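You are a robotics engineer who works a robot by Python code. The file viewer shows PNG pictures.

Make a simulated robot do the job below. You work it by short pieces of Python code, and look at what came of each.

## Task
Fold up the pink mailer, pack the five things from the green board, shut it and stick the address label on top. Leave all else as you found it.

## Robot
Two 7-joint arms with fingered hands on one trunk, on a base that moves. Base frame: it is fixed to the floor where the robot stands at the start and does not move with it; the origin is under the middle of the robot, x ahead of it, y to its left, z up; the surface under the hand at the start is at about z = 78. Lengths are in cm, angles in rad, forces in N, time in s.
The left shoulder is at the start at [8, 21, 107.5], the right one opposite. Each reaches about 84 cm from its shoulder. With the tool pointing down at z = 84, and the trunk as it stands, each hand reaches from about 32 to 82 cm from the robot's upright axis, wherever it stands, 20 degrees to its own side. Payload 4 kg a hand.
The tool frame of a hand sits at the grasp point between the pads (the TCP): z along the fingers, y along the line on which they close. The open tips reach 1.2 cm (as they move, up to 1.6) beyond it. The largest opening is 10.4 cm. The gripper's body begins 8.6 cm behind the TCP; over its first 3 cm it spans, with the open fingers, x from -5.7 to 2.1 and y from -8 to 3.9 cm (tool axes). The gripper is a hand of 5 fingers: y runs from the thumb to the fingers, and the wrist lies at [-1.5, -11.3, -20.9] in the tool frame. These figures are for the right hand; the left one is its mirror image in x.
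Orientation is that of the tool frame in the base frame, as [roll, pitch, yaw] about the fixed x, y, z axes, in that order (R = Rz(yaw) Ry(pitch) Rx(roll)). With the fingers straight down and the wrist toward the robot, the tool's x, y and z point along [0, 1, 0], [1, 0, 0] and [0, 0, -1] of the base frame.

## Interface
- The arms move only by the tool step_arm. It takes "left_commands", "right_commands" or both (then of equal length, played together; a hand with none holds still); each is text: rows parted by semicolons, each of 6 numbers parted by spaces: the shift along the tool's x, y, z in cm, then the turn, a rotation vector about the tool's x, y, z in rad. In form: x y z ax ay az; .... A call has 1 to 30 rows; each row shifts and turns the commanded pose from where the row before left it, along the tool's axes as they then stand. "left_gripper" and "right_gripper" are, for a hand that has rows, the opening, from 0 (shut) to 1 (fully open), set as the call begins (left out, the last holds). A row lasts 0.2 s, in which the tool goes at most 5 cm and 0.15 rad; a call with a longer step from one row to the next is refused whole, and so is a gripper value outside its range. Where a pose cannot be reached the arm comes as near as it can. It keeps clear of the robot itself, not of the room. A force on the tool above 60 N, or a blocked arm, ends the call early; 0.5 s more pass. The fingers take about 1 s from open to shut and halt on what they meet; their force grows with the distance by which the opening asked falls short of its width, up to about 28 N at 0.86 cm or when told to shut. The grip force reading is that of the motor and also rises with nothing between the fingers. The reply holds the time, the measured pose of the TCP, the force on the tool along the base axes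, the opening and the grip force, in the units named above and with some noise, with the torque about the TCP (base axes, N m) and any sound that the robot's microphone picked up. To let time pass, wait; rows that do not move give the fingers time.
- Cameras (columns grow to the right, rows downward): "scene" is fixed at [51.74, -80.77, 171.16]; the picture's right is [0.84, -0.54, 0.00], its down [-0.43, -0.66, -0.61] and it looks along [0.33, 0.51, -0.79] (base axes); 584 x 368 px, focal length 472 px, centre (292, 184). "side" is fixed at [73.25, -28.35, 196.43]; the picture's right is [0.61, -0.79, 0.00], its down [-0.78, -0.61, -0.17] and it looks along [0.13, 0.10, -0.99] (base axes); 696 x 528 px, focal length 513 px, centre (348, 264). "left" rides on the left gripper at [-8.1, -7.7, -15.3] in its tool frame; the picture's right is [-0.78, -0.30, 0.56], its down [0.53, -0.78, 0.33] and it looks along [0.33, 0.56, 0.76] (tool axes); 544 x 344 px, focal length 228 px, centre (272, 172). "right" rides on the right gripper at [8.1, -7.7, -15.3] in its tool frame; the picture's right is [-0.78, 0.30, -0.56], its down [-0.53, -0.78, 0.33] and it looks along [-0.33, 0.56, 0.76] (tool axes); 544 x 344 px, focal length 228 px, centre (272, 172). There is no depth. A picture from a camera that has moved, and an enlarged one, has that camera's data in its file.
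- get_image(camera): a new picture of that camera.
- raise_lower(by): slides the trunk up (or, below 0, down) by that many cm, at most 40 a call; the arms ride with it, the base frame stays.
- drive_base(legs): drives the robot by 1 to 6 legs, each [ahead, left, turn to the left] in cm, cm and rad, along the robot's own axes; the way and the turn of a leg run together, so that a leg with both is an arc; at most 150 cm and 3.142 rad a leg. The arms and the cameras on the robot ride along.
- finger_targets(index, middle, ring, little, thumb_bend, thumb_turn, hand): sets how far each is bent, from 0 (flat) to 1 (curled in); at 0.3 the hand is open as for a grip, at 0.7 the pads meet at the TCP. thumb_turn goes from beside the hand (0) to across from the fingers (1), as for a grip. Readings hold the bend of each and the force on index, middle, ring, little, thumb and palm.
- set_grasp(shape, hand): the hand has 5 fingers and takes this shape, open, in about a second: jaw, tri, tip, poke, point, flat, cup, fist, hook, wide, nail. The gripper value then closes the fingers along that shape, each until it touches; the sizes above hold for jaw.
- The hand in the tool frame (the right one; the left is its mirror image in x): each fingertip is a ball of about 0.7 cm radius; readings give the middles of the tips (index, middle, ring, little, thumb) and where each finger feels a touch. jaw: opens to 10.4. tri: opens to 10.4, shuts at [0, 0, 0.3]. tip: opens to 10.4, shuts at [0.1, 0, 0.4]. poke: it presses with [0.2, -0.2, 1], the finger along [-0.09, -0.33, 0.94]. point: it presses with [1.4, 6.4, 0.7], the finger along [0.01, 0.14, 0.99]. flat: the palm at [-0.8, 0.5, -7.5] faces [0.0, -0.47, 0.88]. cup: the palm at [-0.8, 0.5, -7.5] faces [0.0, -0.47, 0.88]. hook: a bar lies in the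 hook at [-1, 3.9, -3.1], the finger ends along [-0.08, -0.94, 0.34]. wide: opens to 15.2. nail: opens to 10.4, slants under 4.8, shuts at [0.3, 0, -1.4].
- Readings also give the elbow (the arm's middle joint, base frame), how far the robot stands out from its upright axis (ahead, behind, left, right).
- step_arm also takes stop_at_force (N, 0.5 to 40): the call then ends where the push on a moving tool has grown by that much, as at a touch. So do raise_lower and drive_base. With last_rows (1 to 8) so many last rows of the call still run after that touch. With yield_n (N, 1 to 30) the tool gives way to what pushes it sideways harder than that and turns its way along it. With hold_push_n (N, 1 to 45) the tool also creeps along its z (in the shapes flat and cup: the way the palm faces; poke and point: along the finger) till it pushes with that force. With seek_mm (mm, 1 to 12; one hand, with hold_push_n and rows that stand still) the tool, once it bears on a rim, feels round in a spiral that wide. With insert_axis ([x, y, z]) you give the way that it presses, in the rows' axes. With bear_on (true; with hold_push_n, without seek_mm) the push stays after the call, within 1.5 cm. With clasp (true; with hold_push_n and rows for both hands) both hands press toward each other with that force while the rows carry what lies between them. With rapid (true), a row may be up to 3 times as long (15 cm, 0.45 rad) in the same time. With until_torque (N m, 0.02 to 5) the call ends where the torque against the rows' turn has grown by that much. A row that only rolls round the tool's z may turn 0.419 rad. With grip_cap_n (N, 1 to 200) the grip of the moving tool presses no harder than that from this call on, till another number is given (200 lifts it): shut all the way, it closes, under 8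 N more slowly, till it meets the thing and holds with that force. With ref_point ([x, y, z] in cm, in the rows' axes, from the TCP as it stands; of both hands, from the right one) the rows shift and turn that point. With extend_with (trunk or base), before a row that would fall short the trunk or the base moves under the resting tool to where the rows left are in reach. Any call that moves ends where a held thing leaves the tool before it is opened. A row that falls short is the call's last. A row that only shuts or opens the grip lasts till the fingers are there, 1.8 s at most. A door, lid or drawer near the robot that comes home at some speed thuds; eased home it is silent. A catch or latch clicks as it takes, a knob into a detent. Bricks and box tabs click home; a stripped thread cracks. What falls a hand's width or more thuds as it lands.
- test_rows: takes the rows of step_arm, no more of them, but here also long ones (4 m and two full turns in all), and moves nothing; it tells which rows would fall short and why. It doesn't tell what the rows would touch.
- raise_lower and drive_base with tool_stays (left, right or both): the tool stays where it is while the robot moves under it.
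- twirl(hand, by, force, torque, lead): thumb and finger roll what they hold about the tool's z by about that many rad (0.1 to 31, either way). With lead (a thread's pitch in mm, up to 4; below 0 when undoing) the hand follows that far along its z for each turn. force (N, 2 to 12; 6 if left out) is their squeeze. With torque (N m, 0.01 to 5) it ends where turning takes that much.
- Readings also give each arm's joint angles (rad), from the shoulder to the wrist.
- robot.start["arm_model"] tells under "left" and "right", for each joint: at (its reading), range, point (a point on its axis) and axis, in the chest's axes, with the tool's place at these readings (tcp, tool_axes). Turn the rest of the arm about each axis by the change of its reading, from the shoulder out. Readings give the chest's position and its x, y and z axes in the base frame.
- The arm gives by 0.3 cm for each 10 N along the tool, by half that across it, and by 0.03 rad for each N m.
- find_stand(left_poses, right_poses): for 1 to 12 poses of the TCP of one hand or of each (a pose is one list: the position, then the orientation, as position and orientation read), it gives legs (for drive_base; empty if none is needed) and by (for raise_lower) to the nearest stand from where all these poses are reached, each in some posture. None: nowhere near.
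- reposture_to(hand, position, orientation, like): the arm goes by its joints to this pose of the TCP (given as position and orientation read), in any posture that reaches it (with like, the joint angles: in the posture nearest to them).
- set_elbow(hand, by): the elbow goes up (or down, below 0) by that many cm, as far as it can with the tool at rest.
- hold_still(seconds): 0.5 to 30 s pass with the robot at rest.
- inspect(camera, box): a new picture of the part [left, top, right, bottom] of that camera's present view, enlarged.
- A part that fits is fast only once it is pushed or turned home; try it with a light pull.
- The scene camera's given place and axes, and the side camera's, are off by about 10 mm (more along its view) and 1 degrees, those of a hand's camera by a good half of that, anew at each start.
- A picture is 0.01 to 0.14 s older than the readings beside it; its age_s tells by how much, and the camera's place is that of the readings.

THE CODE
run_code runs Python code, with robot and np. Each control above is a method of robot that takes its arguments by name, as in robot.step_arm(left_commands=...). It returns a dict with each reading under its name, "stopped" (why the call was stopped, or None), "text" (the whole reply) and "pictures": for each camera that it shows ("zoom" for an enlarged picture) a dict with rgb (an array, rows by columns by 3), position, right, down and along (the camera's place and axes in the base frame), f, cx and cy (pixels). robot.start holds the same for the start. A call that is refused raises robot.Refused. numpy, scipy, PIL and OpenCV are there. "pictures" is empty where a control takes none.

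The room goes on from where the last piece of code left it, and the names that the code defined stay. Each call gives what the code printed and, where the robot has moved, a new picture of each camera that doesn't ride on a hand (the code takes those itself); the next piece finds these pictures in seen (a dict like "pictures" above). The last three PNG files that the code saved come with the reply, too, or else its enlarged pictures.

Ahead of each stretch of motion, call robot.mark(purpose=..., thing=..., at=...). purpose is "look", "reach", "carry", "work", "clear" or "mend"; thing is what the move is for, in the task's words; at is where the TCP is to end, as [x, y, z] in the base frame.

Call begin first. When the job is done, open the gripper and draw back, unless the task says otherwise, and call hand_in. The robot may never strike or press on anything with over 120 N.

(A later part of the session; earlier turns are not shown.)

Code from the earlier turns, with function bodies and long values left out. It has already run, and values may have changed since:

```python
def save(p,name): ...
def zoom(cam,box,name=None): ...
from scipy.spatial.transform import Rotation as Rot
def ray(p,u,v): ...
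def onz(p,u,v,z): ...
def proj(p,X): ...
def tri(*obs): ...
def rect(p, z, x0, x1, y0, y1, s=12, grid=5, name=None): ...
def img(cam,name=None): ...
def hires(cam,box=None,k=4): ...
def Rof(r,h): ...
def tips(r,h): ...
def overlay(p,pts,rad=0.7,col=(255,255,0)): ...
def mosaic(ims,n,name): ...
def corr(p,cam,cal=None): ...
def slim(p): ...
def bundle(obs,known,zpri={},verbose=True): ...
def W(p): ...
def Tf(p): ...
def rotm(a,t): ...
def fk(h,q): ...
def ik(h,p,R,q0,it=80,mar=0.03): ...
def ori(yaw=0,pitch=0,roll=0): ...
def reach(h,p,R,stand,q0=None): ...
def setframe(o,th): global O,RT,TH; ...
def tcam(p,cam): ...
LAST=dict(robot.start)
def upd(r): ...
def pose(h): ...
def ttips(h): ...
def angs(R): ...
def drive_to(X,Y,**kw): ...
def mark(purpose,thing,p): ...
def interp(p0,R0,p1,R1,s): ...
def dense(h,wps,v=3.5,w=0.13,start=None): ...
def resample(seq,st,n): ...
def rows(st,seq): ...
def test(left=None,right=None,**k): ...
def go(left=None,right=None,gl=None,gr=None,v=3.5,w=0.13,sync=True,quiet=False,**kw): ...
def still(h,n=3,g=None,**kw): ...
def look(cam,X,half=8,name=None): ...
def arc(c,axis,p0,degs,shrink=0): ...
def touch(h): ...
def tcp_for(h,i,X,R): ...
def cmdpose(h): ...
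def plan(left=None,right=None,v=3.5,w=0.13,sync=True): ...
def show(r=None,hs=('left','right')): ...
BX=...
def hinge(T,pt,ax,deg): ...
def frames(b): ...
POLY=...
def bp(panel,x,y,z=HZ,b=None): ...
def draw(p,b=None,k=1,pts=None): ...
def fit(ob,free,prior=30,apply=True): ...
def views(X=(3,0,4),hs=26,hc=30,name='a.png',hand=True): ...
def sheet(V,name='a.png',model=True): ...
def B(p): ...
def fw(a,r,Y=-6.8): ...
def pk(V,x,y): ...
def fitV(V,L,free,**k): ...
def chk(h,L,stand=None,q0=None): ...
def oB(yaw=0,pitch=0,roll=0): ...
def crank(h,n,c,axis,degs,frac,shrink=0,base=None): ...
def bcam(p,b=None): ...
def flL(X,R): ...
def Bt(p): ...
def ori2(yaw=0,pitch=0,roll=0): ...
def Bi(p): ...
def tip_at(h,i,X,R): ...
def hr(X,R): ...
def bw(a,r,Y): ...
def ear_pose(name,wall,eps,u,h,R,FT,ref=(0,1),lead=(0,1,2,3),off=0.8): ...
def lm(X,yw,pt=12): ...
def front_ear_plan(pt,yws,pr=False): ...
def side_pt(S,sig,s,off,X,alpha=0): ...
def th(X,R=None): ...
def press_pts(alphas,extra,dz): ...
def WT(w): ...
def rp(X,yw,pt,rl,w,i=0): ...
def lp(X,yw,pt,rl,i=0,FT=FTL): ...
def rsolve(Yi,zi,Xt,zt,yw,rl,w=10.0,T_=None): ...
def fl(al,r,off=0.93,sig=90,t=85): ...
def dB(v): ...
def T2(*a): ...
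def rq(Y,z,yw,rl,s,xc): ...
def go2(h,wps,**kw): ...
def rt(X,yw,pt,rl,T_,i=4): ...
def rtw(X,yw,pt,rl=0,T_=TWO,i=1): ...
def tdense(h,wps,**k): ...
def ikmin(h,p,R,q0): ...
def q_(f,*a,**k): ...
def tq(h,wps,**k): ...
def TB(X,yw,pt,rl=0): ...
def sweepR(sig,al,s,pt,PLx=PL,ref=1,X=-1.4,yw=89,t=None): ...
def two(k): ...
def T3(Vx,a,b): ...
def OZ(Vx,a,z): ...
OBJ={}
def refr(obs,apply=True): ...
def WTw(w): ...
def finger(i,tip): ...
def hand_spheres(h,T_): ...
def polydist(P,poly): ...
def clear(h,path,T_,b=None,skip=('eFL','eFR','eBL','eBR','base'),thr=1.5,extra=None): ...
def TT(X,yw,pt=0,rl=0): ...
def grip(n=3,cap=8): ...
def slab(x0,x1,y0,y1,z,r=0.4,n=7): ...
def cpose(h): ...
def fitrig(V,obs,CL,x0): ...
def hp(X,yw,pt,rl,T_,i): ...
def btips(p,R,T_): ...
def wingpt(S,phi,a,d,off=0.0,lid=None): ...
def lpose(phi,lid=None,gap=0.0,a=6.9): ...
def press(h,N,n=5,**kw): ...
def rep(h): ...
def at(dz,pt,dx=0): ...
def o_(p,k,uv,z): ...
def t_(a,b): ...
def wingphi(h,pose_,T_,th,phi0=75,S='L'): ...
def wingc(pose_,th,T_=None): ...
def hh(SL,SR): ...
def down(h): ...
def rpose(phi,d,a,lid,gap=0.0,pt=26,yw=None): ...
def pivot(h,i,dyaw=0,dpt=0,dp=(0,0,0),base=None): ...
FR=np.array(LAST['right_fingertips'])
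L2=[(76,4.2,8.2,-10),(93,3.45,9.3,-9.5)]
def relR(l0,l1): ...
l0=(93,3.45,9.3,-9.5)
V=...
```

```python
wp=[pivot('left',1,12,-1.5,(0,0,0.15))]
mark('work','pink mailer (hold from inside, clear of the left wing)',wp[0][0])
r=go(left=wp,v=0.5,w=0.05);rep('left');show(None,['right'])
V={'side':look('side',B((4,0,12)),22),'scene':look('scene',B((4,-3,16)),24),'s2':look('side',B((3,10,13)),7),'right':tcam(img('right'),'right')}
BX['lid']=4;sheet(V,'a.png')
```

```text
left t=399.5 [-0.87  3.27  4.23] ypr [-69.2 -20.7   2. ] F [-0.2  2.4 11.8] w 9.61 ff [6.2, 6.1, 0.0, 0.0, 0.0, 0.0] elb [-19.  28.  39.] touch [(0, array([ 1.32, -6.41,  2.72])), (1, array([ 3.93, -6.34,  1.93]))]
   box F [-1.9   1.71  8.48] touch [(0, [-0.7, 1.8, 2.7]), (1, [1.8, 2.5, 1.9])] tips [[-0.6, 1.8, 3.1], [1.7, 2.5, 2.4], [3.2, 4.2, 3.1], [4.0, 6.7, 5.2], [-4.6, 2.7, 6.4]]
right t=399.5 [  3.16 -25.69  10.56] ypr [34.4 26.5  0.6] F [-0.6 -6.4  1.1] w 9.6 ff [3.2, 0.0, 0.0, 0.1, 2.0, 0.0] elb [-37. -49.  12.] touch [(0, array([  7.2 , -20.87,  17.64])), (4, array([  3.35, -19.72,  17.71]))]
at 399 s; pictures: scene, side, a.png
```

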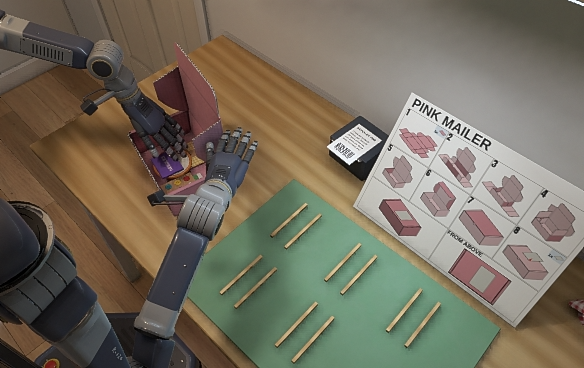

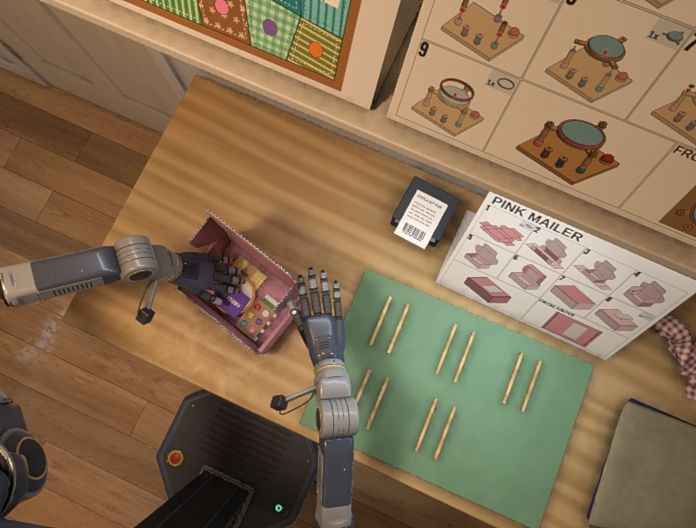

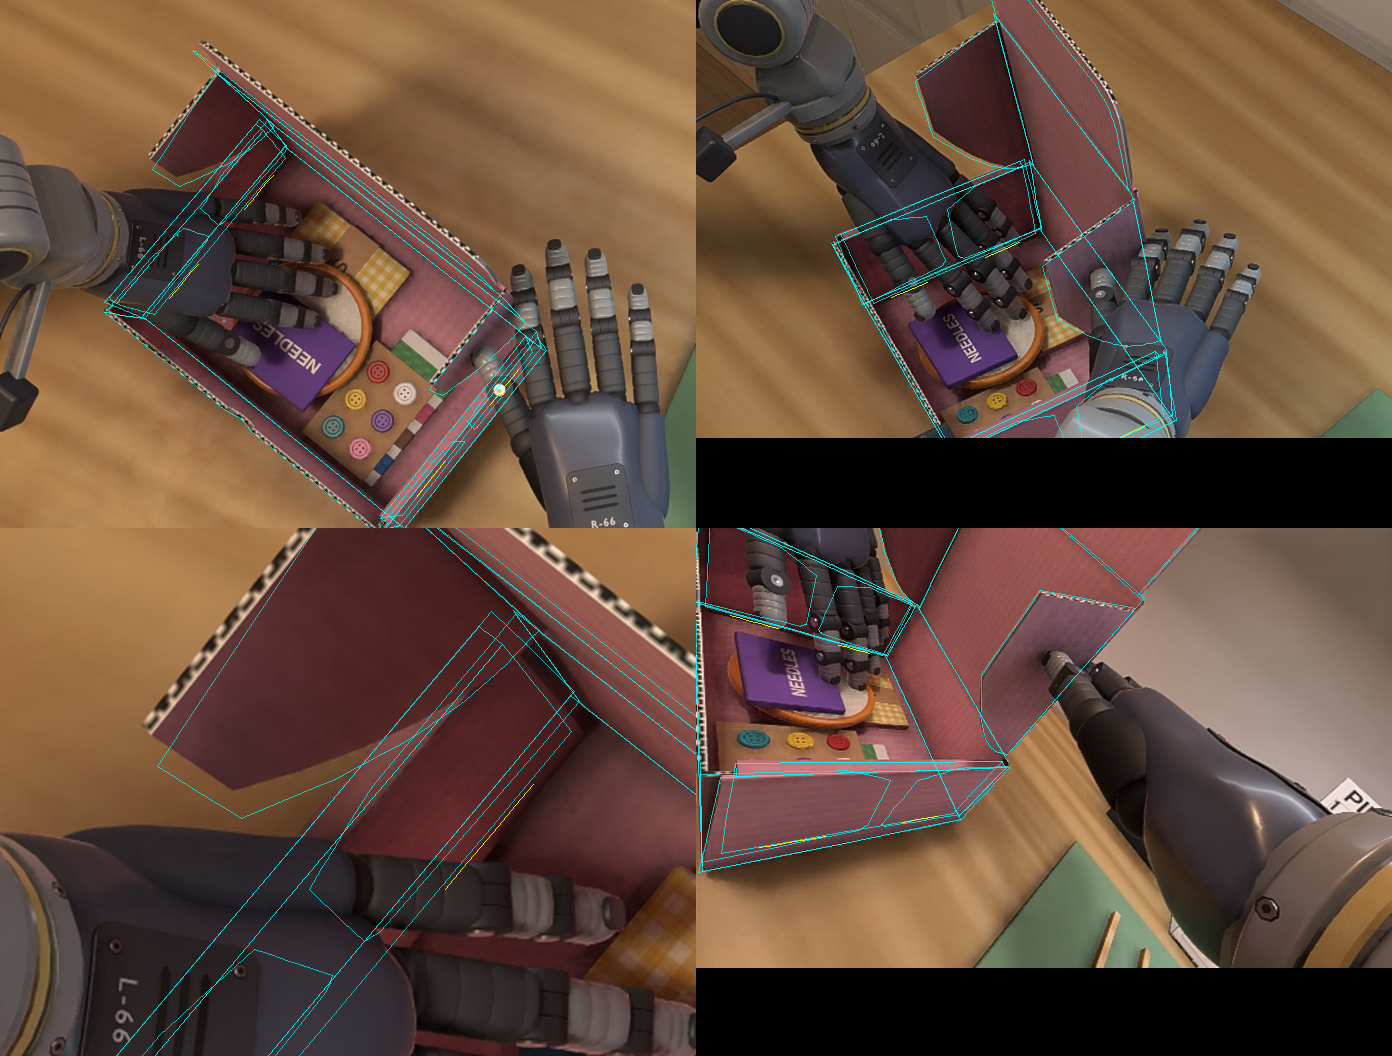

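```python
fitV(V,[(146,728,'wL',27.3,17.52),(231,790,'wL',22,17.52),(149,157,'wL',27.3,17.52),(217,70,'wL',29.7,10.75),(916,74,'wL',27.3,17.52),(999,21,'wL',29.7,10.75),(1043,260,'wR',27.3,-17.52),(1136,197,'wR',29.7,-10.75),(432,378,'wR',27.3,-17.52),(504,291,'wR',29.7,-10.75),(105,312,'front',-15.35,11.55),(833,243,'front',-15.35,11.55),(700,871,'base',-7.7,-11.9,0),(959,817,'base',7.7,-11.9,0),(1041,591,'wR',27.3,-17.52),(1143,600,'wR',29.7,-10.75)],['lid','wL','wR','x','y','yaw','rol'])
V={'side':look('side',B((6.5,11,9)),3.5),'scene':look('scene',B((6.5,11,9)),4),'right':look('right',B((6.5,11,9)),4),'r2':look('right',B((6.5,-11,9)),3)}
sheet(V,'a.png',model=False);sheet(V,'b.png')
```

```text
{'lid': 2.77, 'wL': 85.08, 'wR': 93.72, 'x': 1.62, 'y': -8.36, 'yaw': -13.83, 'rol': -0.47} res(mm) [0.8 1.1 1.  2.2 0.5 1.2 0.5 0.3 3.9 0.6 1.  0.6 1.  3.3 2.9 6.2]
at 399 s; pictures: a.png, b.png
```

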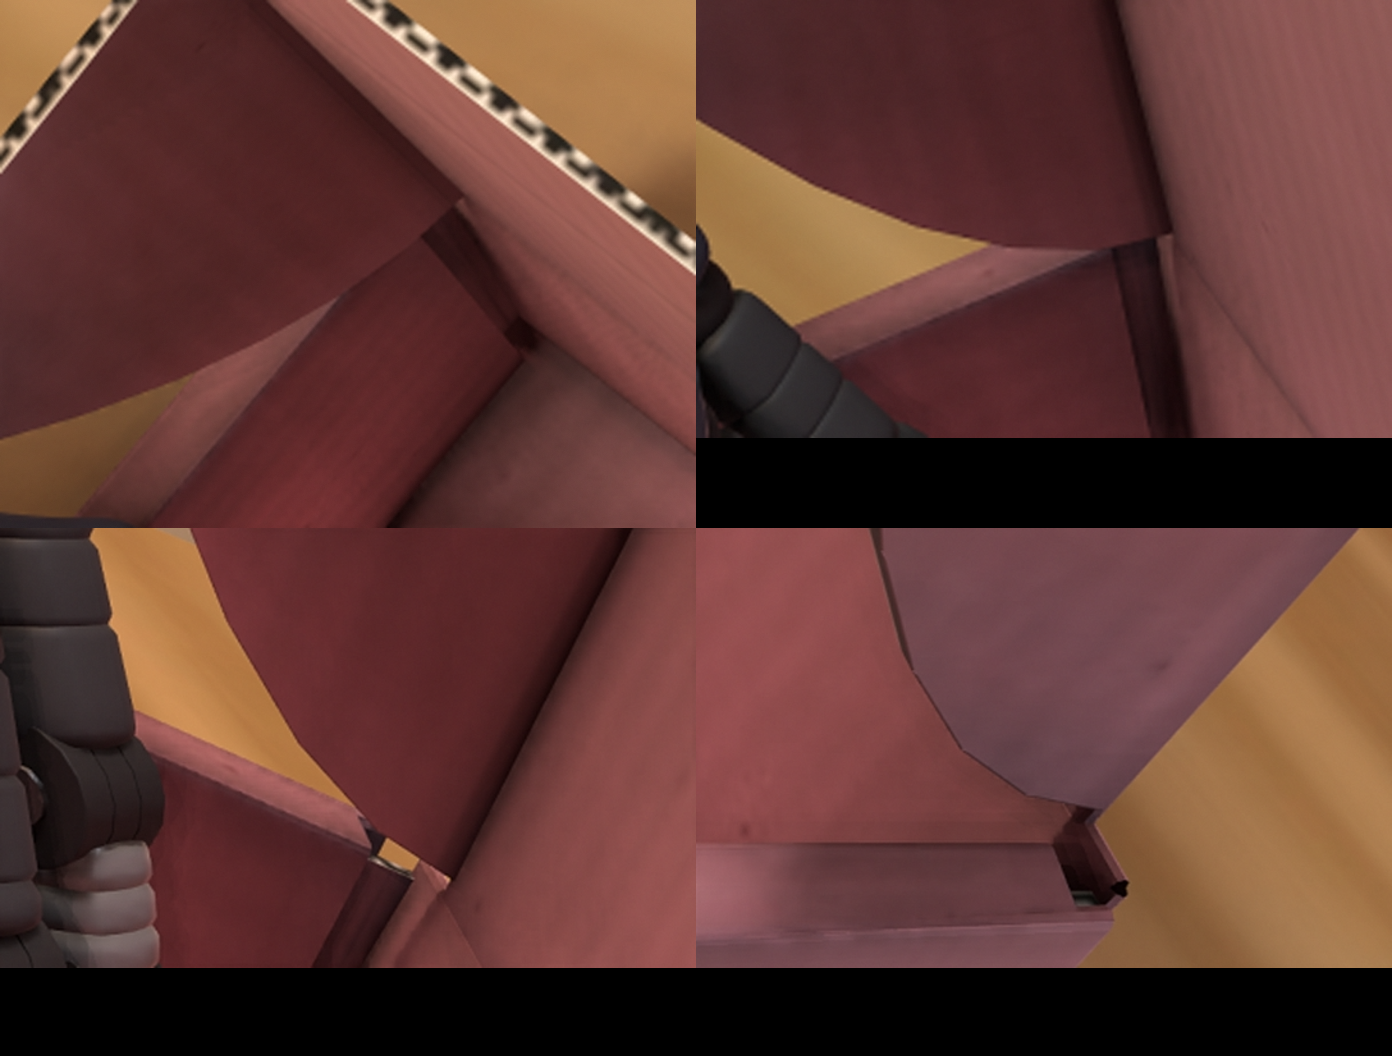

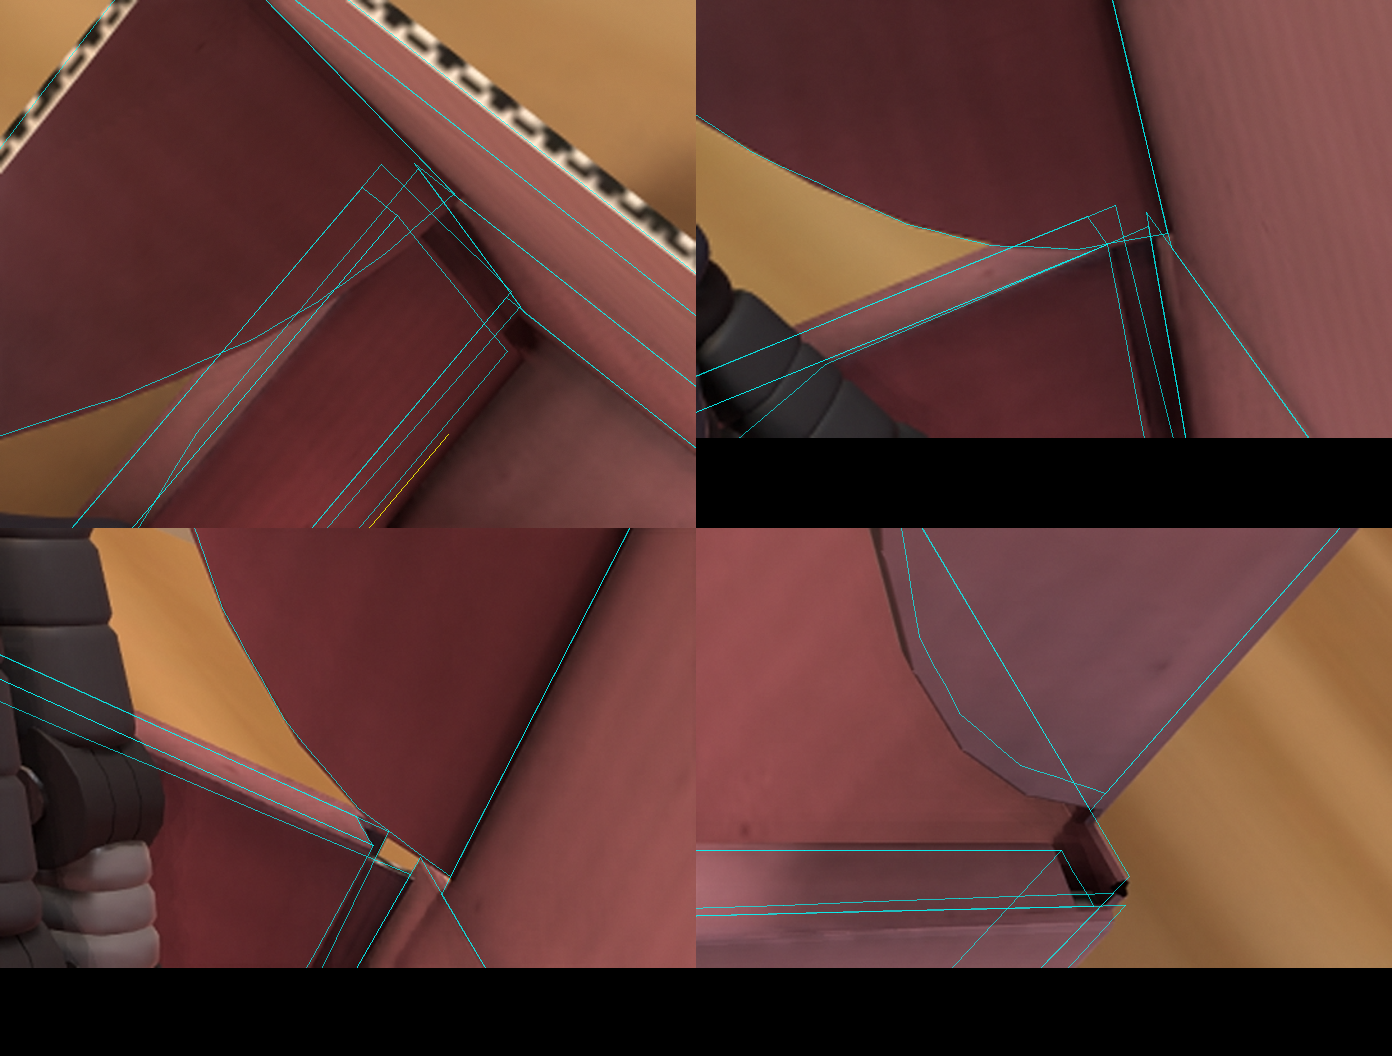

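```python
import inspect as I
print(POLY)
print(OBJ)
for c in ['scene','side','left']:
    img(c,c+'.png')
```

```text
{'base': [(-7.7, -11.9), (-7.7, 11.9), (7.7, 11.9), (7.7, -11.9)], 'front': [(-7.7, -11.55), (-15.35, -11.55), (-15.35, -1.1), (-14.3, 0), (-15.35, 1.1), (-15.35, 11.55), (-7.7, 11.55)], 'back': [(7.7, -11.55), (15.45, -11.55), (15.45, 11.55), (7.7, 11.55)], 'lid': [(15.45, -10.75), (30.4, -10.75), (30.4, 10.75), (15.45, 10.75)], 'flap': [(30.3, -10.25), (35.5, -10.25), (36.9, -9.7), (37.5, -8.3), (37.5, 8.3), (36.9, 9.7), (35.5, 10.25), (30.3, 10.25)], 'eBL': [(8, 11.55), (8, 18.4), (8.4, 18.8), (13.55, 18.8), (14.85, 16.3), (15.2, 11.55)], 'eFL': [(-8, 11.55), (-8, 18.4), (-8.4, 18.8), (-13.55, 18.8), (-14.85, 16.3), (-15.2, 11.55)], 'sL': [(-7.82, 11.9), (-7.82, 19.65), (7.82, 19.65), (7.82, 11.9)], 'tL': [(-7.4, 19.65), (-7.4, 20.3), (7.4, 20.3), (7.4, 19.65)], 'uL': [(-7.4, 20.3), (-7.08, 27.74), (7.08, 27.74), (7.4, 20.3)], 'wL': [(15.7, 10.75), (15.95, 12), (16.5, 13.1), (17.3, 14.1), (19.3, 15.8), (22, 17.52), (27.3, 17.52), (29.7, 10.75)], 'eBR': [(8, -11.55), (8, -18.4), (8.4, -18.8), (13.55, -18.8), (14.85, -16.3), (15.2, -11.55)], 'eFR': [(-8, -11.55), (-8, -18.4), (-8.4, -18.8), (-13.55, -18.8), (-14.85, -16.3), (-15.2, -11.55)], 'sR': [(-7.82, -11.9), (-7.82, -19.65), (7.82, -19.65), (7.82, -11.9)], 'tR': [(-7.4, -19.65), (-7.4, -20.3), (7.4, -20.3), (7.4, -19.65)], 'uR': [(-7.4, -20.3), (-7.08, -27.74), (7.08, -27.74), (7.4, -20.3)], 'wR': [(15.7, -10.75), (15.95, -12), (16.5, -13.1), (17.3, -14.1), (19.3, -15.8), (22, -17.52), (27.3, -17.52), (29.7, -10.75)]}
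{'scraps': array([[ 12.68, -35.34,   2.34],
       [ 13.48, -46.22,   2.28],
       [  5.18, -46.8 ,   2.35],
       [  4.44, -35.89,   2.22]]), 'rail': array([[ 14.86, -38.71,   1.59],
       [  2.96, -38.96,   1.34],
       [ 14.88, -43.15,   1.69],
       [  3.04, -43.36,   1.35],
       [  3.29, -59.37,   1.37]]), 'button': array([[ 11.75, -56.3 ,   2.22],
       [ 15.96, -59.77,   1.78],
       [ 10.84, -65.82,   1.  ],
       [  6.63, -62.35,   1.46]]), 'btn': array([[ 11.92, -58.47,   2.16],
       [ 10.68, -63.67,   1.46],
       [  8.82, -62.12,   1.78]]), 'floss': array([[ -6.8 , -45.06,   2.11],
       [ -3.2 , -48.5 ,   1.86],
       [-10.07, -55.65,   1.16],
       [-13.67, -52.24,   1.58]]), 'rail2': array([[-13.96, -45.65,   1.52],
       [ -1.86, -57.04,   1.51],
       [-13.65, -61.62,   1.6 ]]), 'needle0': array([[  2.63, -78.9 ,   1.23]]), 'label': array([[ 38.75, -34.46,   7.7 ],
       [ 38.16, -42.05,   7.73],
       [ 26.8 , -41.18,   7.61],
       [ 27.41, -33.6 ,   7.55]]), 'bar': array([[ 29.94, -32.64,   7.41],
       [ 29.27, -42.5 ,   7.51]]), 'needles': array([[  2.61, -78.88,   1.23],
       [  1.42, -84.57,   1.23],
       [ -5.75, -82.97,   1.23],
       [ -4.56, -77.39,   1.23]])}
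at 399 s; pictures: scene.png, side.png, left.png
```

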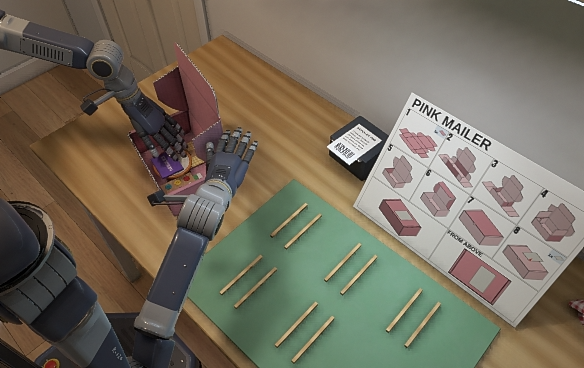

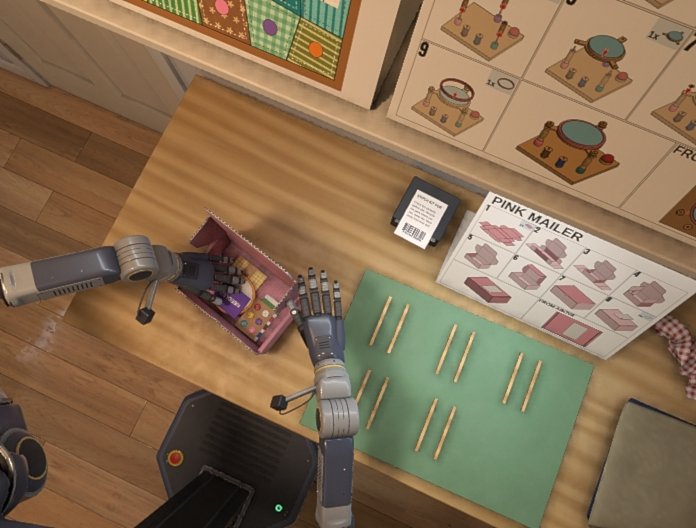

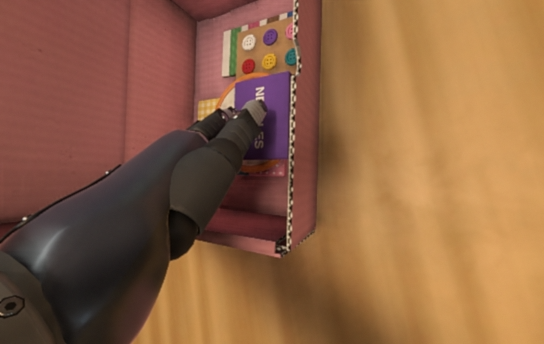

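```python
V={'a':look('side',B((2,0,9)),22),'b':look('scene',B((2,0,11)),30),'c':tcam(img('left'),'left'),'d':tcam(img('right'),'right')}
sheet(V,'a.png',False);sheet(V,'b.png',True)
show(None);rep('left');rep('right')
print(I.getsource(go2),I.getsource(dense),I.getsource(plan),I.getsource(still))
```

```text
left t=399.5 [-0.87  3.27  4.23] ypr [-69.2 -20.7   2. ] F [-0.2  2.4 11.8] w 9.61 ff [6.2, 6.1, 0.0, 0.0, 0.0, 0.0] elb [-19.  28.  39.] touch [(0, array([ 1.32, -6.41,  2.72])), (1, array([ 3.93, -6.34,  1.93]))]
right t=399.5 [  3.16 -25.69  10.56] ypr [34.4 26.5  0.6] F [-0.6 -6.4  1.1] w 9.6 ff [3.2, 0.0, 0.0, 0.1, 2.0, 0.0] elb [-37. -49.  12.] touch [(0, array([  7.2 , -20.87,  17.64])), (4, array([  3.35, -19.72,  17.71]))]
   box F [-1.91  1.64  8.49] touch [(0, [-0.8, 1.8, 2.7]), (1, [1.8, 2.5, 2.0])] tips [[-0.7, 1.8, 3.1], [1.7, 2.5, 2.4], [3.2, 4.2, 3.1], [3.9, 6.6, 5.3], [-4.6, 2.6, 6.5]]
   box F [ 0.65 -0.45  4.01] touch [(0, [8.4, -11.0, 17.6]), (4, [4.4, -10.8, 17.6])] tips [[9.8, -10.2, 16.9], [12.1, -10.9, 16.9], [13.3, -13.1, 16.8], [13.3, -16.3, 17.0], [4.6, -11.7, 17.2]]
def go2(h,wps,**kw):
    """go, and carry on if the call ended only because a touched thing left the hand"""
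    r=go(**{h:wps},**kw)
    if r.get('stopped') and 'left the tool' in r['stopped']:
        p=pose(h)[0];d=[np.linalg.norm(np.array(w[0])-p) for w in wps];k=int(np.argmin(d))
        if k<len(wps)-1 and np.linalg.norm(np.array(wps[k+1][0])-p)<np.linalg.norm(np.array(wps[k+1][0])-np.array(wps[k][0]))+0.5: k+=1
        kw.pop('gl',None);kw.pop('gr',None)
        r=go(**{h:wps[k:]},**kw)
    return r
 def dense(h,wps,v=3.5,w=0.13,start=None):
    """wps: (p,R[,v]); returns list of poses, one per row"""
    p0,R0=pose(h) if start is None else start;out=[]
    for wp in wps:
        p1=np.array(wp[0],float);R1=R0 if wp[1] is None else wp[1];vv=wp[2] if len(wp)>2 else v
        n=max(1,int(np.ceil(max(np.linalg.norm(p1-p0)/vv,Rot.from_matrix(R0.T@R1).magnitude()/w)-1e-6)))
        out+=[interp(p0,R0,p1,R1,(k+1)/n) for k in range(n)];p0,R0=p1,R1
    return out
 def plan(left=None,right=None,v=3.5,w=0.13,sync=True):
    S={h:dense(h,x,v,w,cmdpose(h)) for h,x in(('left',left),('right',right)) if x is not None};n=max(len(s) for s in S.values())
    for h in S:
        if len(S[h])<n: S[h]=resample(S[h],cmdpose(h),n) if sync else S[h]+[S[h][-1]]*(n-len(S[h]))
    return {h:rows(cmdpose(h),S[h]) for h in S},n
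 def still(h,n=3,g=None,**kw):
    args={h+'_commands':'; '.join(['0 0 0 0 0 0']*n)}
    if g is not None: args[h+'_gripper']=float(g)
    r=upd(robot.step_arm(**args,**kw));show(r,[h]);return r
at 399 s; pictures: a.png, b.png
```

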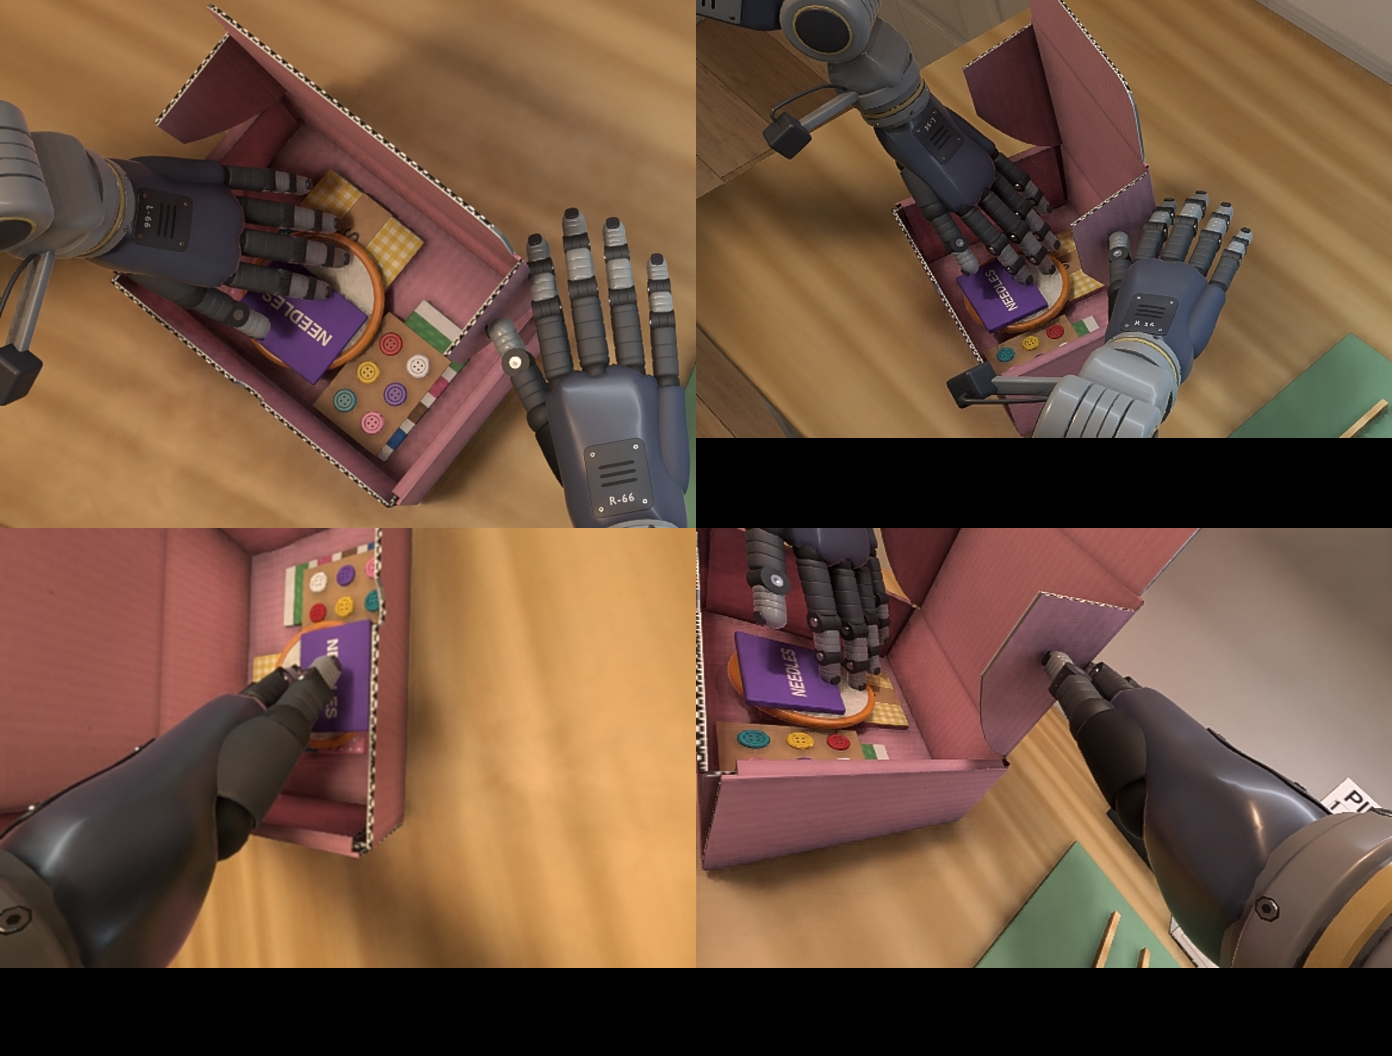

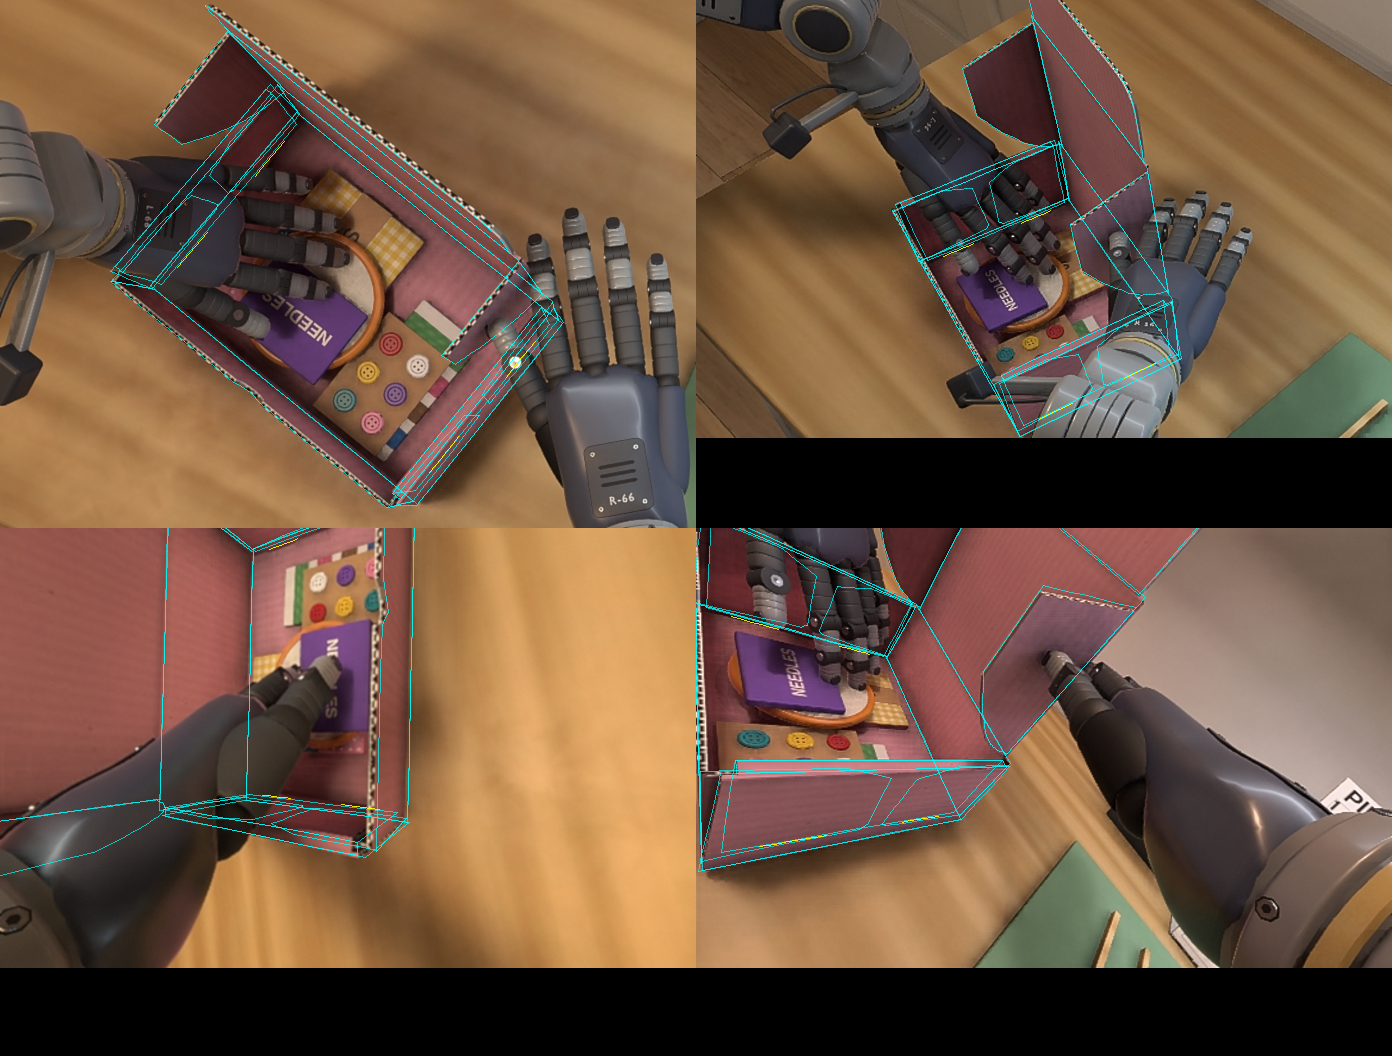

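```python
TL=np.array(LAST['left_fingertips']);print(TL)
P,R=cmdpose('left');t=P+R@TL[1];print('cmd tip',Bi(t))
def oriH(yw,pt,rl):
    # roll about the hand's own heading axis
    Rz=Rot.from_euler('z',yw,degrees=True).as_matrix()
    return ori2(yw,pt,rl)
def lhold(yw,pt,rl,dp=(0,0,0)):
    R2=ori2(BX['yaw']+yw,pt,rl);return t+dB(dp)-R2@TL[1],R2
for yw in(-30,-20,-10,0):
  for pt in(-8,-11,-14):
    for rl in(0,-10,10):
        q=lhold(yw,pt,rl);out=[]
        for th in(60,45,35):
            b=dict(BX);b['rol']=0;b['lid']=93-th;b['wL']=90;b['wR']=90
            out.append({k:v[:2] for k,v in clear('left',[q],TL,b=b,thr=0.8).items()})
        print(yw,pt,rl,'tips z',btips(*q,TL)[:,2].round(1),out)
```

```text
[[-1.23  9.62 -2.47]
 [ 1.1  10.6  -1.96]
 [ 3.29  9.83 -2.37]
 [ 5.37  7.59 -3.73]
 [-3.94  5.73 -4.66]]
cmd tip [1.66 2.54 2.05]
-30 -8 0 tips z [2.7 2.1 2.6 4.3 5.4] [{'front': (-1.1, 'thenar'), 'tL': (0.2, 'little1'), 'uL': (0.2, 'little1')}, {'front': (-1.1, 'thenar'), 'tL': (0.2, 'little1'), 'uL': (0.2, 'little1'), 'wL': (-0.8, 'palm')}, {'front': (-1.1, 'thenar'), 'flap': (-0.8, 'wrist'), 'tL': (0.2, 'little1'), 'uL': (0.2, 'little1'), 'wL': (-0.9, 'palm')}]
-30 -8 -10 tips z [3.1 2.1 2.2 3.5 6.2] [{'front': (-0.4, 'thenar'), 'sL': (-0.3, 'palm'), 'tL': (-0.9, 'little1'), 'uL': (-0.9, 'little1')}, {'front': (-0.4, 'thenar'), 'sL': (-0.3, 'palm'), 'tL': (-0.9, 'little1'), 'uL': (-0.9, 'little1'), 'wL': (-1.1, 'palm')}, {'front': (-0.4, 'thenar'), 'flap': (0.0, 'wrist'), 'sL': (-0.3, 'palm'), 'tL': (-0.9, 'little1'), 'uL': (-0.9, 'little1'), 'wL': (-1.9, 'palm')}]
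-30 -8 10 tips z [2.3 2.1 3.  5.  4.5] [{'front': (-1.4, 'thenar')}, {'front': (-1.4, 'thenar'), 'wL': (0.6, 'palm')}, {'front': (-1.4, 'thenar'), 'flap': (0.0, 'wrist'), 'wL': (0.4, 'palm')}]
-30 -11 0 tips z [2.7 2.1 2.6 4.4 5.6] [{'front': (-0.5, 'thenar'), 'tL': (0.6, 'little1'), 'uL': (0.6, 'little1')}, {'front': (-0.5, 'thenar'), 'tL': (0.6, 'little1'), 'uL': (0.6, 'little1'), 'wL': (-1.0, 'palm')}, {'front': (-0.5, 'thenar'), 'flap': (-1.9, 'wrist'), 'tL': (0.6, 'little1'), 'uL': (0.6, 'little1'), 'wL': (-0.9, 'palm')}]
-30 -11 -10 tips z [3.1 2.1 2.2 3.6 6.4] [{'front': (0.2, 'thenar'), 'sL': (-0.0, 'little1'), 'tL': (-0.6, 'little1'), 'uL': (-0.6, 'little1'), 'wL': (0.7, 'palm')}, {'front': (0.2, 'thenar'), 'sL': (-0.0, 'little1'), 'tL': (-0.6, 'little1'), 'uL': (-0.6, 'little1'), 'wL': (-1.7, 'palm')}, {'front': (0.2, 'thenar'), 'flap': (-0.8, 'wrist'), 'sL': (-0.0, 'little1'), 'tL': (-0.6, 'little1'), 'uL': (-0.6, 'little1'), 'wL': (-1.8, 'palm')}]
-30 -11 10 tips z [2.3 2.1 3.  5.1 4.7] [{'front': (-1.3, 'thenar')}, {'front': (-1.3, 'thenar'), 'wL': (0.7, 'palm')}, {'front': (-1.3, 'thenar'), 'flap': (-0.9, 'wrist'), 'wL': (0.7, 'palm')}]
-30 -14 0 tips z [2.8 2.1 2.7 4.5 5.8] [{'front': (0.1, 'thenar'), 'wL': (0.8, 'palm')}, {'front': (0.1, 'thenar'), 'flap': (0.1, 'wrist'), 'wL': (-0.8, 'palm')}, {'front': (0.1, 'thenar'), 'flap': (-2.9, 'wrist'), 'wL': (-0.8, 'palm')}]
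-30 -14 -10 tips z [3.2 2.1 2.3 3.8 6.7] [{'front': (0.8, 'thenar'), 'sL': (0.3, 'little1'), 'tL': (-0.2, 'little1'), 'uL': (-0.2, 'little1'), 'wL': (0.1, 'palm')}, {'front': (0.8, 'thenar'), 'flap': (0.3, 'wrist'), 'sL': (0.3, 'little1'), 'tL': (-0.2, 'little1'), 'uL': (-0.2, 'little1'), 'wL': (-2.0, 'palm')}, {'front': (0.8, 'thenar'), 'lid': (0.6, 'wrist'), 'flap': (-1.5, 'wrist'), 'sL': (0.3, 'little1'), 'tL': (-0.2, 'little1'), 'uL': (-0.2, 'little1'), 'wL': (-2.0, 'palm')}]
-30 -14 10 tips z [2.4 2.1 3.  5.2 4.9] [{'front': (-0.8, 'thenar')}, {'front': (-0.8, 'thenar')}, {'front': (-0.8, 'thenar'), 'flap': (-1.9, 'wrist')}]
-20 -8 0 tips z [2.7 2.1 2.6 4.3 5.4] [{'front': (-1.1, 'thenar')}, {'front': (-1.1, 'thenar')}, {'front': (-1.1, 'thenar'), 'flap': (-0.2, 'wrist'), 'wL': (0.5, 'palm')}]
-20 -8 -10 tips z [3.1 2.1 2.2 3.5 6.2] [{'front': (-0.6, 'thenar'), 'sL': (0.6, 'palm'), 'tL': (0.1, 'palm'), 'uL': (0.1, 'palm')}, {'front': (-0.6, 'thenar'), 'sL': (0.6, 'palm'), 'tL': (0.1, 'palm'), 'uL': (0.1, 'palm'), 'wL': (-0.0, 'palm')}, {'front': (-0.6, 'thenar'), 'flap': (-0.4, 'wrist'), 'sL': (0.6, 'palm'), 'tL': (0.1, 'palm'), 'uL': (0.1, 'palm'), 'wL': (-0.7, 'palm')}]
-20 -8 10 tips z [2.3 2.1 3.  5.  4.4] [{'front': (-1.4, 'thenar')}, {'front': (-1.4, 'thenar')}, {'front': (-1.4, 'thenar'), 'flap': (0.8, 'wrist')}]
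-20 -11 0 tips z [2.7 2.1 2.6 4.4 5.6] [{'front': (-0.6, 'thenar')}, {'front': (-0.6, 'thenar'), 'wL': (0.8, 'palm')}, {'front': (-0.6, 'thenar'), 'flap': (-1.3, 'wrist'), 'wL': (0.6, 'palm')}]
-20 -11 -10 tips z [3.1 2.1 2.2 3.6 6.4] [{'front': (0.0, 'thenar'), 'tL': (0.3, 'little1'), 'uL': (0.3, 'little1')}, {'front': (0.0, 'thenar'), 'tL': (0.3, 'little1'), 'uL': (0.3, 'little1'), 'wL': (-0.6, 'palm')}, {'front': (0.0, 'thenar'), 'flap': (-1.5, 'wrist'), 'tL': (0.3, 'little1'), 'uL': (0.3, 'little1'), 'wL': (-0.7, 'palm')}]
-20 -11 10 tips z [2.3 2.1 3.  5.1 4.7] [{'front': (-1.3, 'thenar')}, {'front': (-1.3, 'thenar')}, {'front': (-1.3, 'thenar'), 'flap': (-0.3, 'wrist')}]
-20 -14 0 tips z [2.8 2.1 2.7 4.5 5.8] [{'front': (-0.0, 'thenar')}, {'front': (-0.0, 'thenar'), 'wL': (0.7, 'palm')}, {'front': (-0.0, 'thenar'), 'flap': (-2.4, 'wrist'), 'wL': (0.7, 'palm')}]
-20 -14 -10 tips z [3.2 2.1 2.3 3.8 6.6] [{'front': (0.6, 'thenar'), 'tL': (0.6, 'little1'), 'uL': (0.6, 'little1')}, {'front': (0.6, 'thenar'), 'flap': (0.4, 'wrist'), 'tL': (0.6, 'little1'), 'uL': (0.6, 'little1'), 'wL': (-1.0, 'palm')}, {'front': (0.6, 'thenar'), 'flap': (-2.5, 'wrist'), 'tL': (0.6, 'little1'), 'uL': (0.6, 'little1'), 'wL': (-0.9, 'palm')}]
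-20 -14 10 tips z [2.4 2.1 3.  5.2 4.9] [{'front': (-0.8, 'thenar')}, {'front': (-0.8, 'thenar')}, {'front': (-0.8, 'thenar'), 'flap': (-1.3, 'wrist')}]
-10 -8 0 tips z [2.7 2.1 2.6 4.3 5.4] [{'front': (-1.1, 'thenar')}, {'front': (-1.1, 'thenar')}, {'front': (-1.1, 'thenar'), 'flap': (0.5, 'wrist')}]
-10 -8 -10 tips z [3.1 2.1 2.2 3.5 6.2] [{'front': (-0.6, 'thenar')}, {'front': (-0.6, 'thenar')}, {'front': (-0.6, 'thenar'), 'flap': (0.2, 'wrist'), 'wL': (0.8, 'palm')}]
-10 -8 10 tips z [2.3 2.1 3.  5.  4.4] [{'front': (-1.0, 'thenar')}, {'front': (-1.0, 'thenar')}, {'front': (-1.0, 'thenar')}]
-10 -11 0 tips z [2.7 2.1 2.6 4.4 5.6] [{'front': (-0.5, 'thenar')}, {'front': (-0.5, 'thenar')}, {'front': (-0.5, 'thenar'), 'flap': (-0.6, 'wrist')}]
-10 -11 -10 tips z [3.1 2.1 2.2 3.6 6.4] [{'front': (-0.0, 'thenar')}, {'front': (-0.0, 'thenar')}, {'front': (-0.0, 'thenar'), 'flap': (-1.0, 'wrist'), 'wL': (0.7, 'palm')}]
-10 -11 10 tips z [2.3 2.1 3.  5.1 4.7] [{'front': (-0.6, 'thenar')}, {'front': (-0.6, 'thenar')}, {'front': (-0.6, 'thenar'), 'flap': (-0.0, 'wrist')}]
-10 -14 0 tips z [2.8 2.1 2.7 4.5 5.8] [{'front': (0.1, 'thenar')}, {'front': (0.1, 'thenar')}, {'front': (0.1, 'thenar'), 'flap': (-1.7, 'wrist')}]
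-10 -14 -10 tips z [3.2 2.1 2.3 3.8 6.6] [{'front': (0.6, 'thenar')}, {'front': (0.6, 'thenar'), 'wL': (0.8, 'palm')}, {'front': (0.6, 'thenar'), 'flap': (-2.1, 'wrist'), 'wL': (0.6, 'palm')}]
-10 -14 10 tips z [2.3 2.1 3.  5.2 4.9] [{'front': (-0.3, 'thenar')}, {'front': (-0.3, 'thenar')}, {'front': (-0.3, 'thenar'), 'flap': (-1.1, 'wrist')}]
0 -8 0 tips z [2.7 2.1 2.6 4.3 5.4] [{'front': (-0.7, 'thenar')}, {'front': (-0.7, 'thenar')}, {'front': (-0.7, 'thenar'), 'flap': (0.8, 'wrist')}]
0 -8 -10 tips z [3.1 2.1 2.2 3.5 6.2] [{'front': (-0.5, 'palm')}, {'front': (-0.5, 'palm')}, {'front': (-0.5, 'palm')}]
0 -8 10 tips z [2.3 2.1 3.  5.  4.4] [{'front': (-1.0, 'thenar')}, {'front': (-1.0, 'thenar')}, {'front': (-1.0, 'thenar')}]
0 -11 0 tips z [2.7 2.1 2.6 4.4 5.6] [{'front': (-0.2, 'thenar')}, {'front': (-0.2, 'thenar')}, {'front': (-0.2, 'thenar'), 'flap': (-0.3, 'wrist')}]
0 -11 -10 tips z [3.1 2.1 2.2 3.6 6.4] [{'front': (0.1, 'palm')}, {'front': (0.1, 'palm')}, {'front': (0.1, 'palm'), 'flap': (-0.2, 'wrist')}]
0 -11 10 tips z [2.3 2.1 3.  5.1 4.7] [{'front': (-0.6, 'thenar')}, {'front': (-0.6, 'thenar')}, {'front': (-0.6, 'thenar'), 'flap': (-0.3, 'wrist')}]
0 -14 0 tips z [2.8 2.1 2.7 4.5 5.8] [{'front': (0.4, 'thenar')}, {'front': (0.4, 'thenar')}, {'front': (0.4, 'thenar'), 'flap': (-1.4, 'wrist')}]
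0 -14 -10 tips z [3.2 2.1 2.3 3.8 6.6] [{'front': (0.7, 'thenar')}, {'front': (0.7, 'thenar')}, {'front': (0.7, 'thenar'), 'flap': (-1.3, 'wrist')}]
0 -14 10 tips z [2.3 2.1 3.  5.2 4.9] [{'front': (-0.1, 'thenar')}, {'front': (-0.1, 'thenar')}, {'front': (-0.1, 'thenar'), 'flap': (-1.3, 'wrist')}]
at 399 s; pictures: none, as the robot has not moved
```

```python
BX['rol']=0
TR=np.array(LAST['right_fingertips'])
def bth(th,wL=90,wR=92,flap=0,aB=None):
    b=dict(BX)
    if aB is not None: b['aB']=aB
    b['lid']=180-b['aB']-th;b['wL']=wL;b['wR']=wR;b['flap']=flap;return b
def dists(h,q,T_,b,panel):
    Sp,N=hand_spheres(h,T_);X=q[0]+Sp[:,:3]@q[1].T;F=frames(b)[panel]
    d=polydist((X-F[:3,3])@F[:3,:3],POLY[panel])-Sp[:,3];j=int(d.argmin());return round(float(d[j]),2),N[j]
qR=pose('right');print('now',dists('right',qR,TR,BX,'lid'),dists('right',qR,TR,BX,'wR'), 'theta',180-BX['aB']-BX['lid'])
Pc,Rc=cmdpose('right');print('cmd-pose',Bi(Pc)-Bi(qR[0]))
# index contact point in lid coordinates
Fl=frames(BX)['lid'];cI=B((8.95,-11.0,17.0));lc=(cI-Fl[:3,3])@Fl[:3,:3];print(lc)
def rlid(th,da=0,dy=0):
    F=frames(bth(th))['lid'];X=F[:3,:3]@(lc+[da,0,0])+F[:3,3];return Pc+(X-cI)+dB((0,dy,0)),Rc
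for th in(90,80,70,60,50,40,30,20,10,0):
    q=rlid(th);b=bth(th)
    print(th,Bi(q[0]).round(1),'lid',dists('right',q,TR,b,'lid'),'wing',dists('right',q,TR,b,'wR'),{k:v[:2] for k,v in clear('right',[q],TR,b=b,thr=1.0).items() if k not in('lid','wR')},btips(*q,TR)[[0,4]].round(1).tolist())
path=[lhold(*x) for x in [(-55,-20.7,2),(-44,-20,0),(-32,-18.5,-2),(-20,-17,-4),(-8,-15.5,-5)]]
for q,th in zip(path,(90,90,87,83,78)): print(btips(*q,TL)[:,2].round(1),{k:v[:2] for k,v in clear('left',[q],TL,b=bth(th,85),thr=1.5).items()})
for th in (50,45,42,40,38): print(th,{k:v[:2] for k,v in clear('left',[path[-1]],TL,b=bth(th),thr=1.5).items()})
chk('left',[(str(i),*q) for i,q in enumerate(path)])
chk('right',[(str(th),*rlid(th)) for th in(90,60,30,0)])
print(tq('left',path[1:]))
```

```text
now (-0.08, 'index2') (-0.08, 'index2') theta 90.26901602540377
cmd-pose [-0.    0.11 -0.06]
[ 24.56 -11.    -0.65]
90 [  5.6 -16.3  10.5] lid (-0.18, 'index2') wing (-0.18, 'index2') {} [[9.7, -10.0, 17.0], [4.6, -11.4, 17.3]]
80 [  4.  -16.3  10.5] lid (-0.18, 'index2') wing (-0.18, 'index2') {} [[8.2, -10.0, 17.0], [3.0, -11.4, 17.3]]
70 [  2.4 -16.3  10.2] lid (-0.17, 'index2') wing (-0.17, 'index2') {} [[6.6, -10.0, 16.7], [1.4, -11.4, 17.0]]
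60 [  0.9 -16.3   9.7] lid (-0.15, 'index2') wing (-0.16, 'thumb') {} [[5.1, -10.0, 16.2], [-0.1, -11.4, 16.5]]
50 [ -0.4 -16.3   8.9] lid (-0.13, 'index2') wing (-0.17, 'thumb') {} [[3.7, -10.0, 15.4], [-1.4, -11.4, 15.7]]
40 [ -1.7 -16.3   7.9] lid (-0.1, 'index2') wing (-0.19, 'thumb') {} [[2.5, -10.0, 14.3], [-2.7, -11.4, 14.6]]
30 [ -2.7 -16.3   6.6] lid (-0.06, 'index3') wing (-0.21, 'thumb') {} [[1.5, -10.0, 13.1], [-3.7, -11.4, 13.4]]
20 [ -3.5 -16.3   5.3] lid (-0.13, 'thumb') wing (-0.24, 'thumb') {} [[0.7, -10.0, 11.7], [-4.5, -11.4, 12.0]]
10 [ -4.  -16.3   3.8] lid (-0.18, 'thumb') wing (-0.18, 'thumb') {'flap': (1.0, 'thumb')} [[0.1, -10.0, 10.2], [-5.0, -11.4, 10.5]]
0 [ -4.3 -16.3   2.2] lid (-0.15, 'index3') wing (-0.15, 'index3') {'sR': (-0.2, 'index2'), 'tR': (-0.2, 'index2'), 'uR': (-0.2, 'index2')} [[-0.2, -10.0, 8.7], [-5.3, -11.4, 9.0]]
[2.8 2.  2.8 4.9 6.1] {'tL': (1.0, 'little1'), 'uL': (1.0, 'little1'), 'wL': (0.9, 'palm')}
[2.8 2.  2.7 4.7 6.2] {'tL': (0.9, 'little1'), 'uL': (0.9, 'little1')}
[2.9 2.  2.6 4.5 6.3] {'front': (1.1, 'thenar'), 'tL': (1.1, 'little1'), 'uL': (1.1, 'little1')}
[3.  2.  2.5 4.3 6.4] {'front': (0.8, 'thenar')}
[3.  2.  2.4 4.2 6.4] {'front': (0.6, 'thenar')}
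50 {'front': (0.6, 'thenar')}
45 {'front': (0.6, 'thenar'), 'flap': (0.8, 'wrist')}
42 {'front': (0.6, 'thenar'), 'flap': (-0.1, 'wrist')}
40 {'front': (0.6, 'thenar'), 'flap': (-0.8, 'wrist')}
38 {'front': (0.6, 'thenar'), 'flap': (-1.5, 'wrist')}
left 0 err 0.0 margin 0.71 elb [-23.  27.  27.] wr [-2.  6. 28.] [ 0.94  1.14 -1.61  1.63  1.25 -1.29 -0.51]
left 1 err 0.0 margin 0.72 elb [-24.  28.  26.] wr [-3.  6. 27.] [ 0.97  1.11 -1.63  1.7   1.19 -1.29 -0.28]
left 2 err 0.0 margin 0.74 elb [-25.  28.  25.] wr [-6.  5. 27.] [ 1.01  1.07 -1.66  1.78  1.1  -1.27 -0.01]
left 3 err 0.0 margin 0.71 elb [-27.  27.  24.] wr [-8.  4. 26.] [ 1.05  1.02 -1.7   1.86  0.99 -1.26  0.26]
left 4 err 0.0 margin 0.63 elb [-27.  27.  23.] wr [-10.   2.  26.] [ 1.04  0.98 -1.75  1.93  0.83 -1.27  0.57]
right 90 err 0.0 margin 0.60 elb [-38. -40.   9.] wr [-12. -38.  24.] [ 0.89  0.08 -0.92  1.96  0.64 -1.05 -0.56]
right 60 err 0.0 margin 0.48 elb [-43. -35.  10.] wr [-16. -37.  23.] [ 0.67 -0.16 -0.65  2.09  0.59 -1.08 -0.71]
right 30 err 0.0 margin 0.46 elb [-49. -33.  12.] wr [-20. -36.  20.] [ 0.46 -0.34 -0.43  2.11  0.63 -0.96 -0.86]
right 0 err 0.0 margin 0.55 elb [-51. -35.  13.] wr [-22. -36.  16.] [ 0.26 -0.42 -0.26  2.01  0.74 -0.79 -0.98]
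(8, 'every row is in reach')
at 399 s; pictures: scene, side
```

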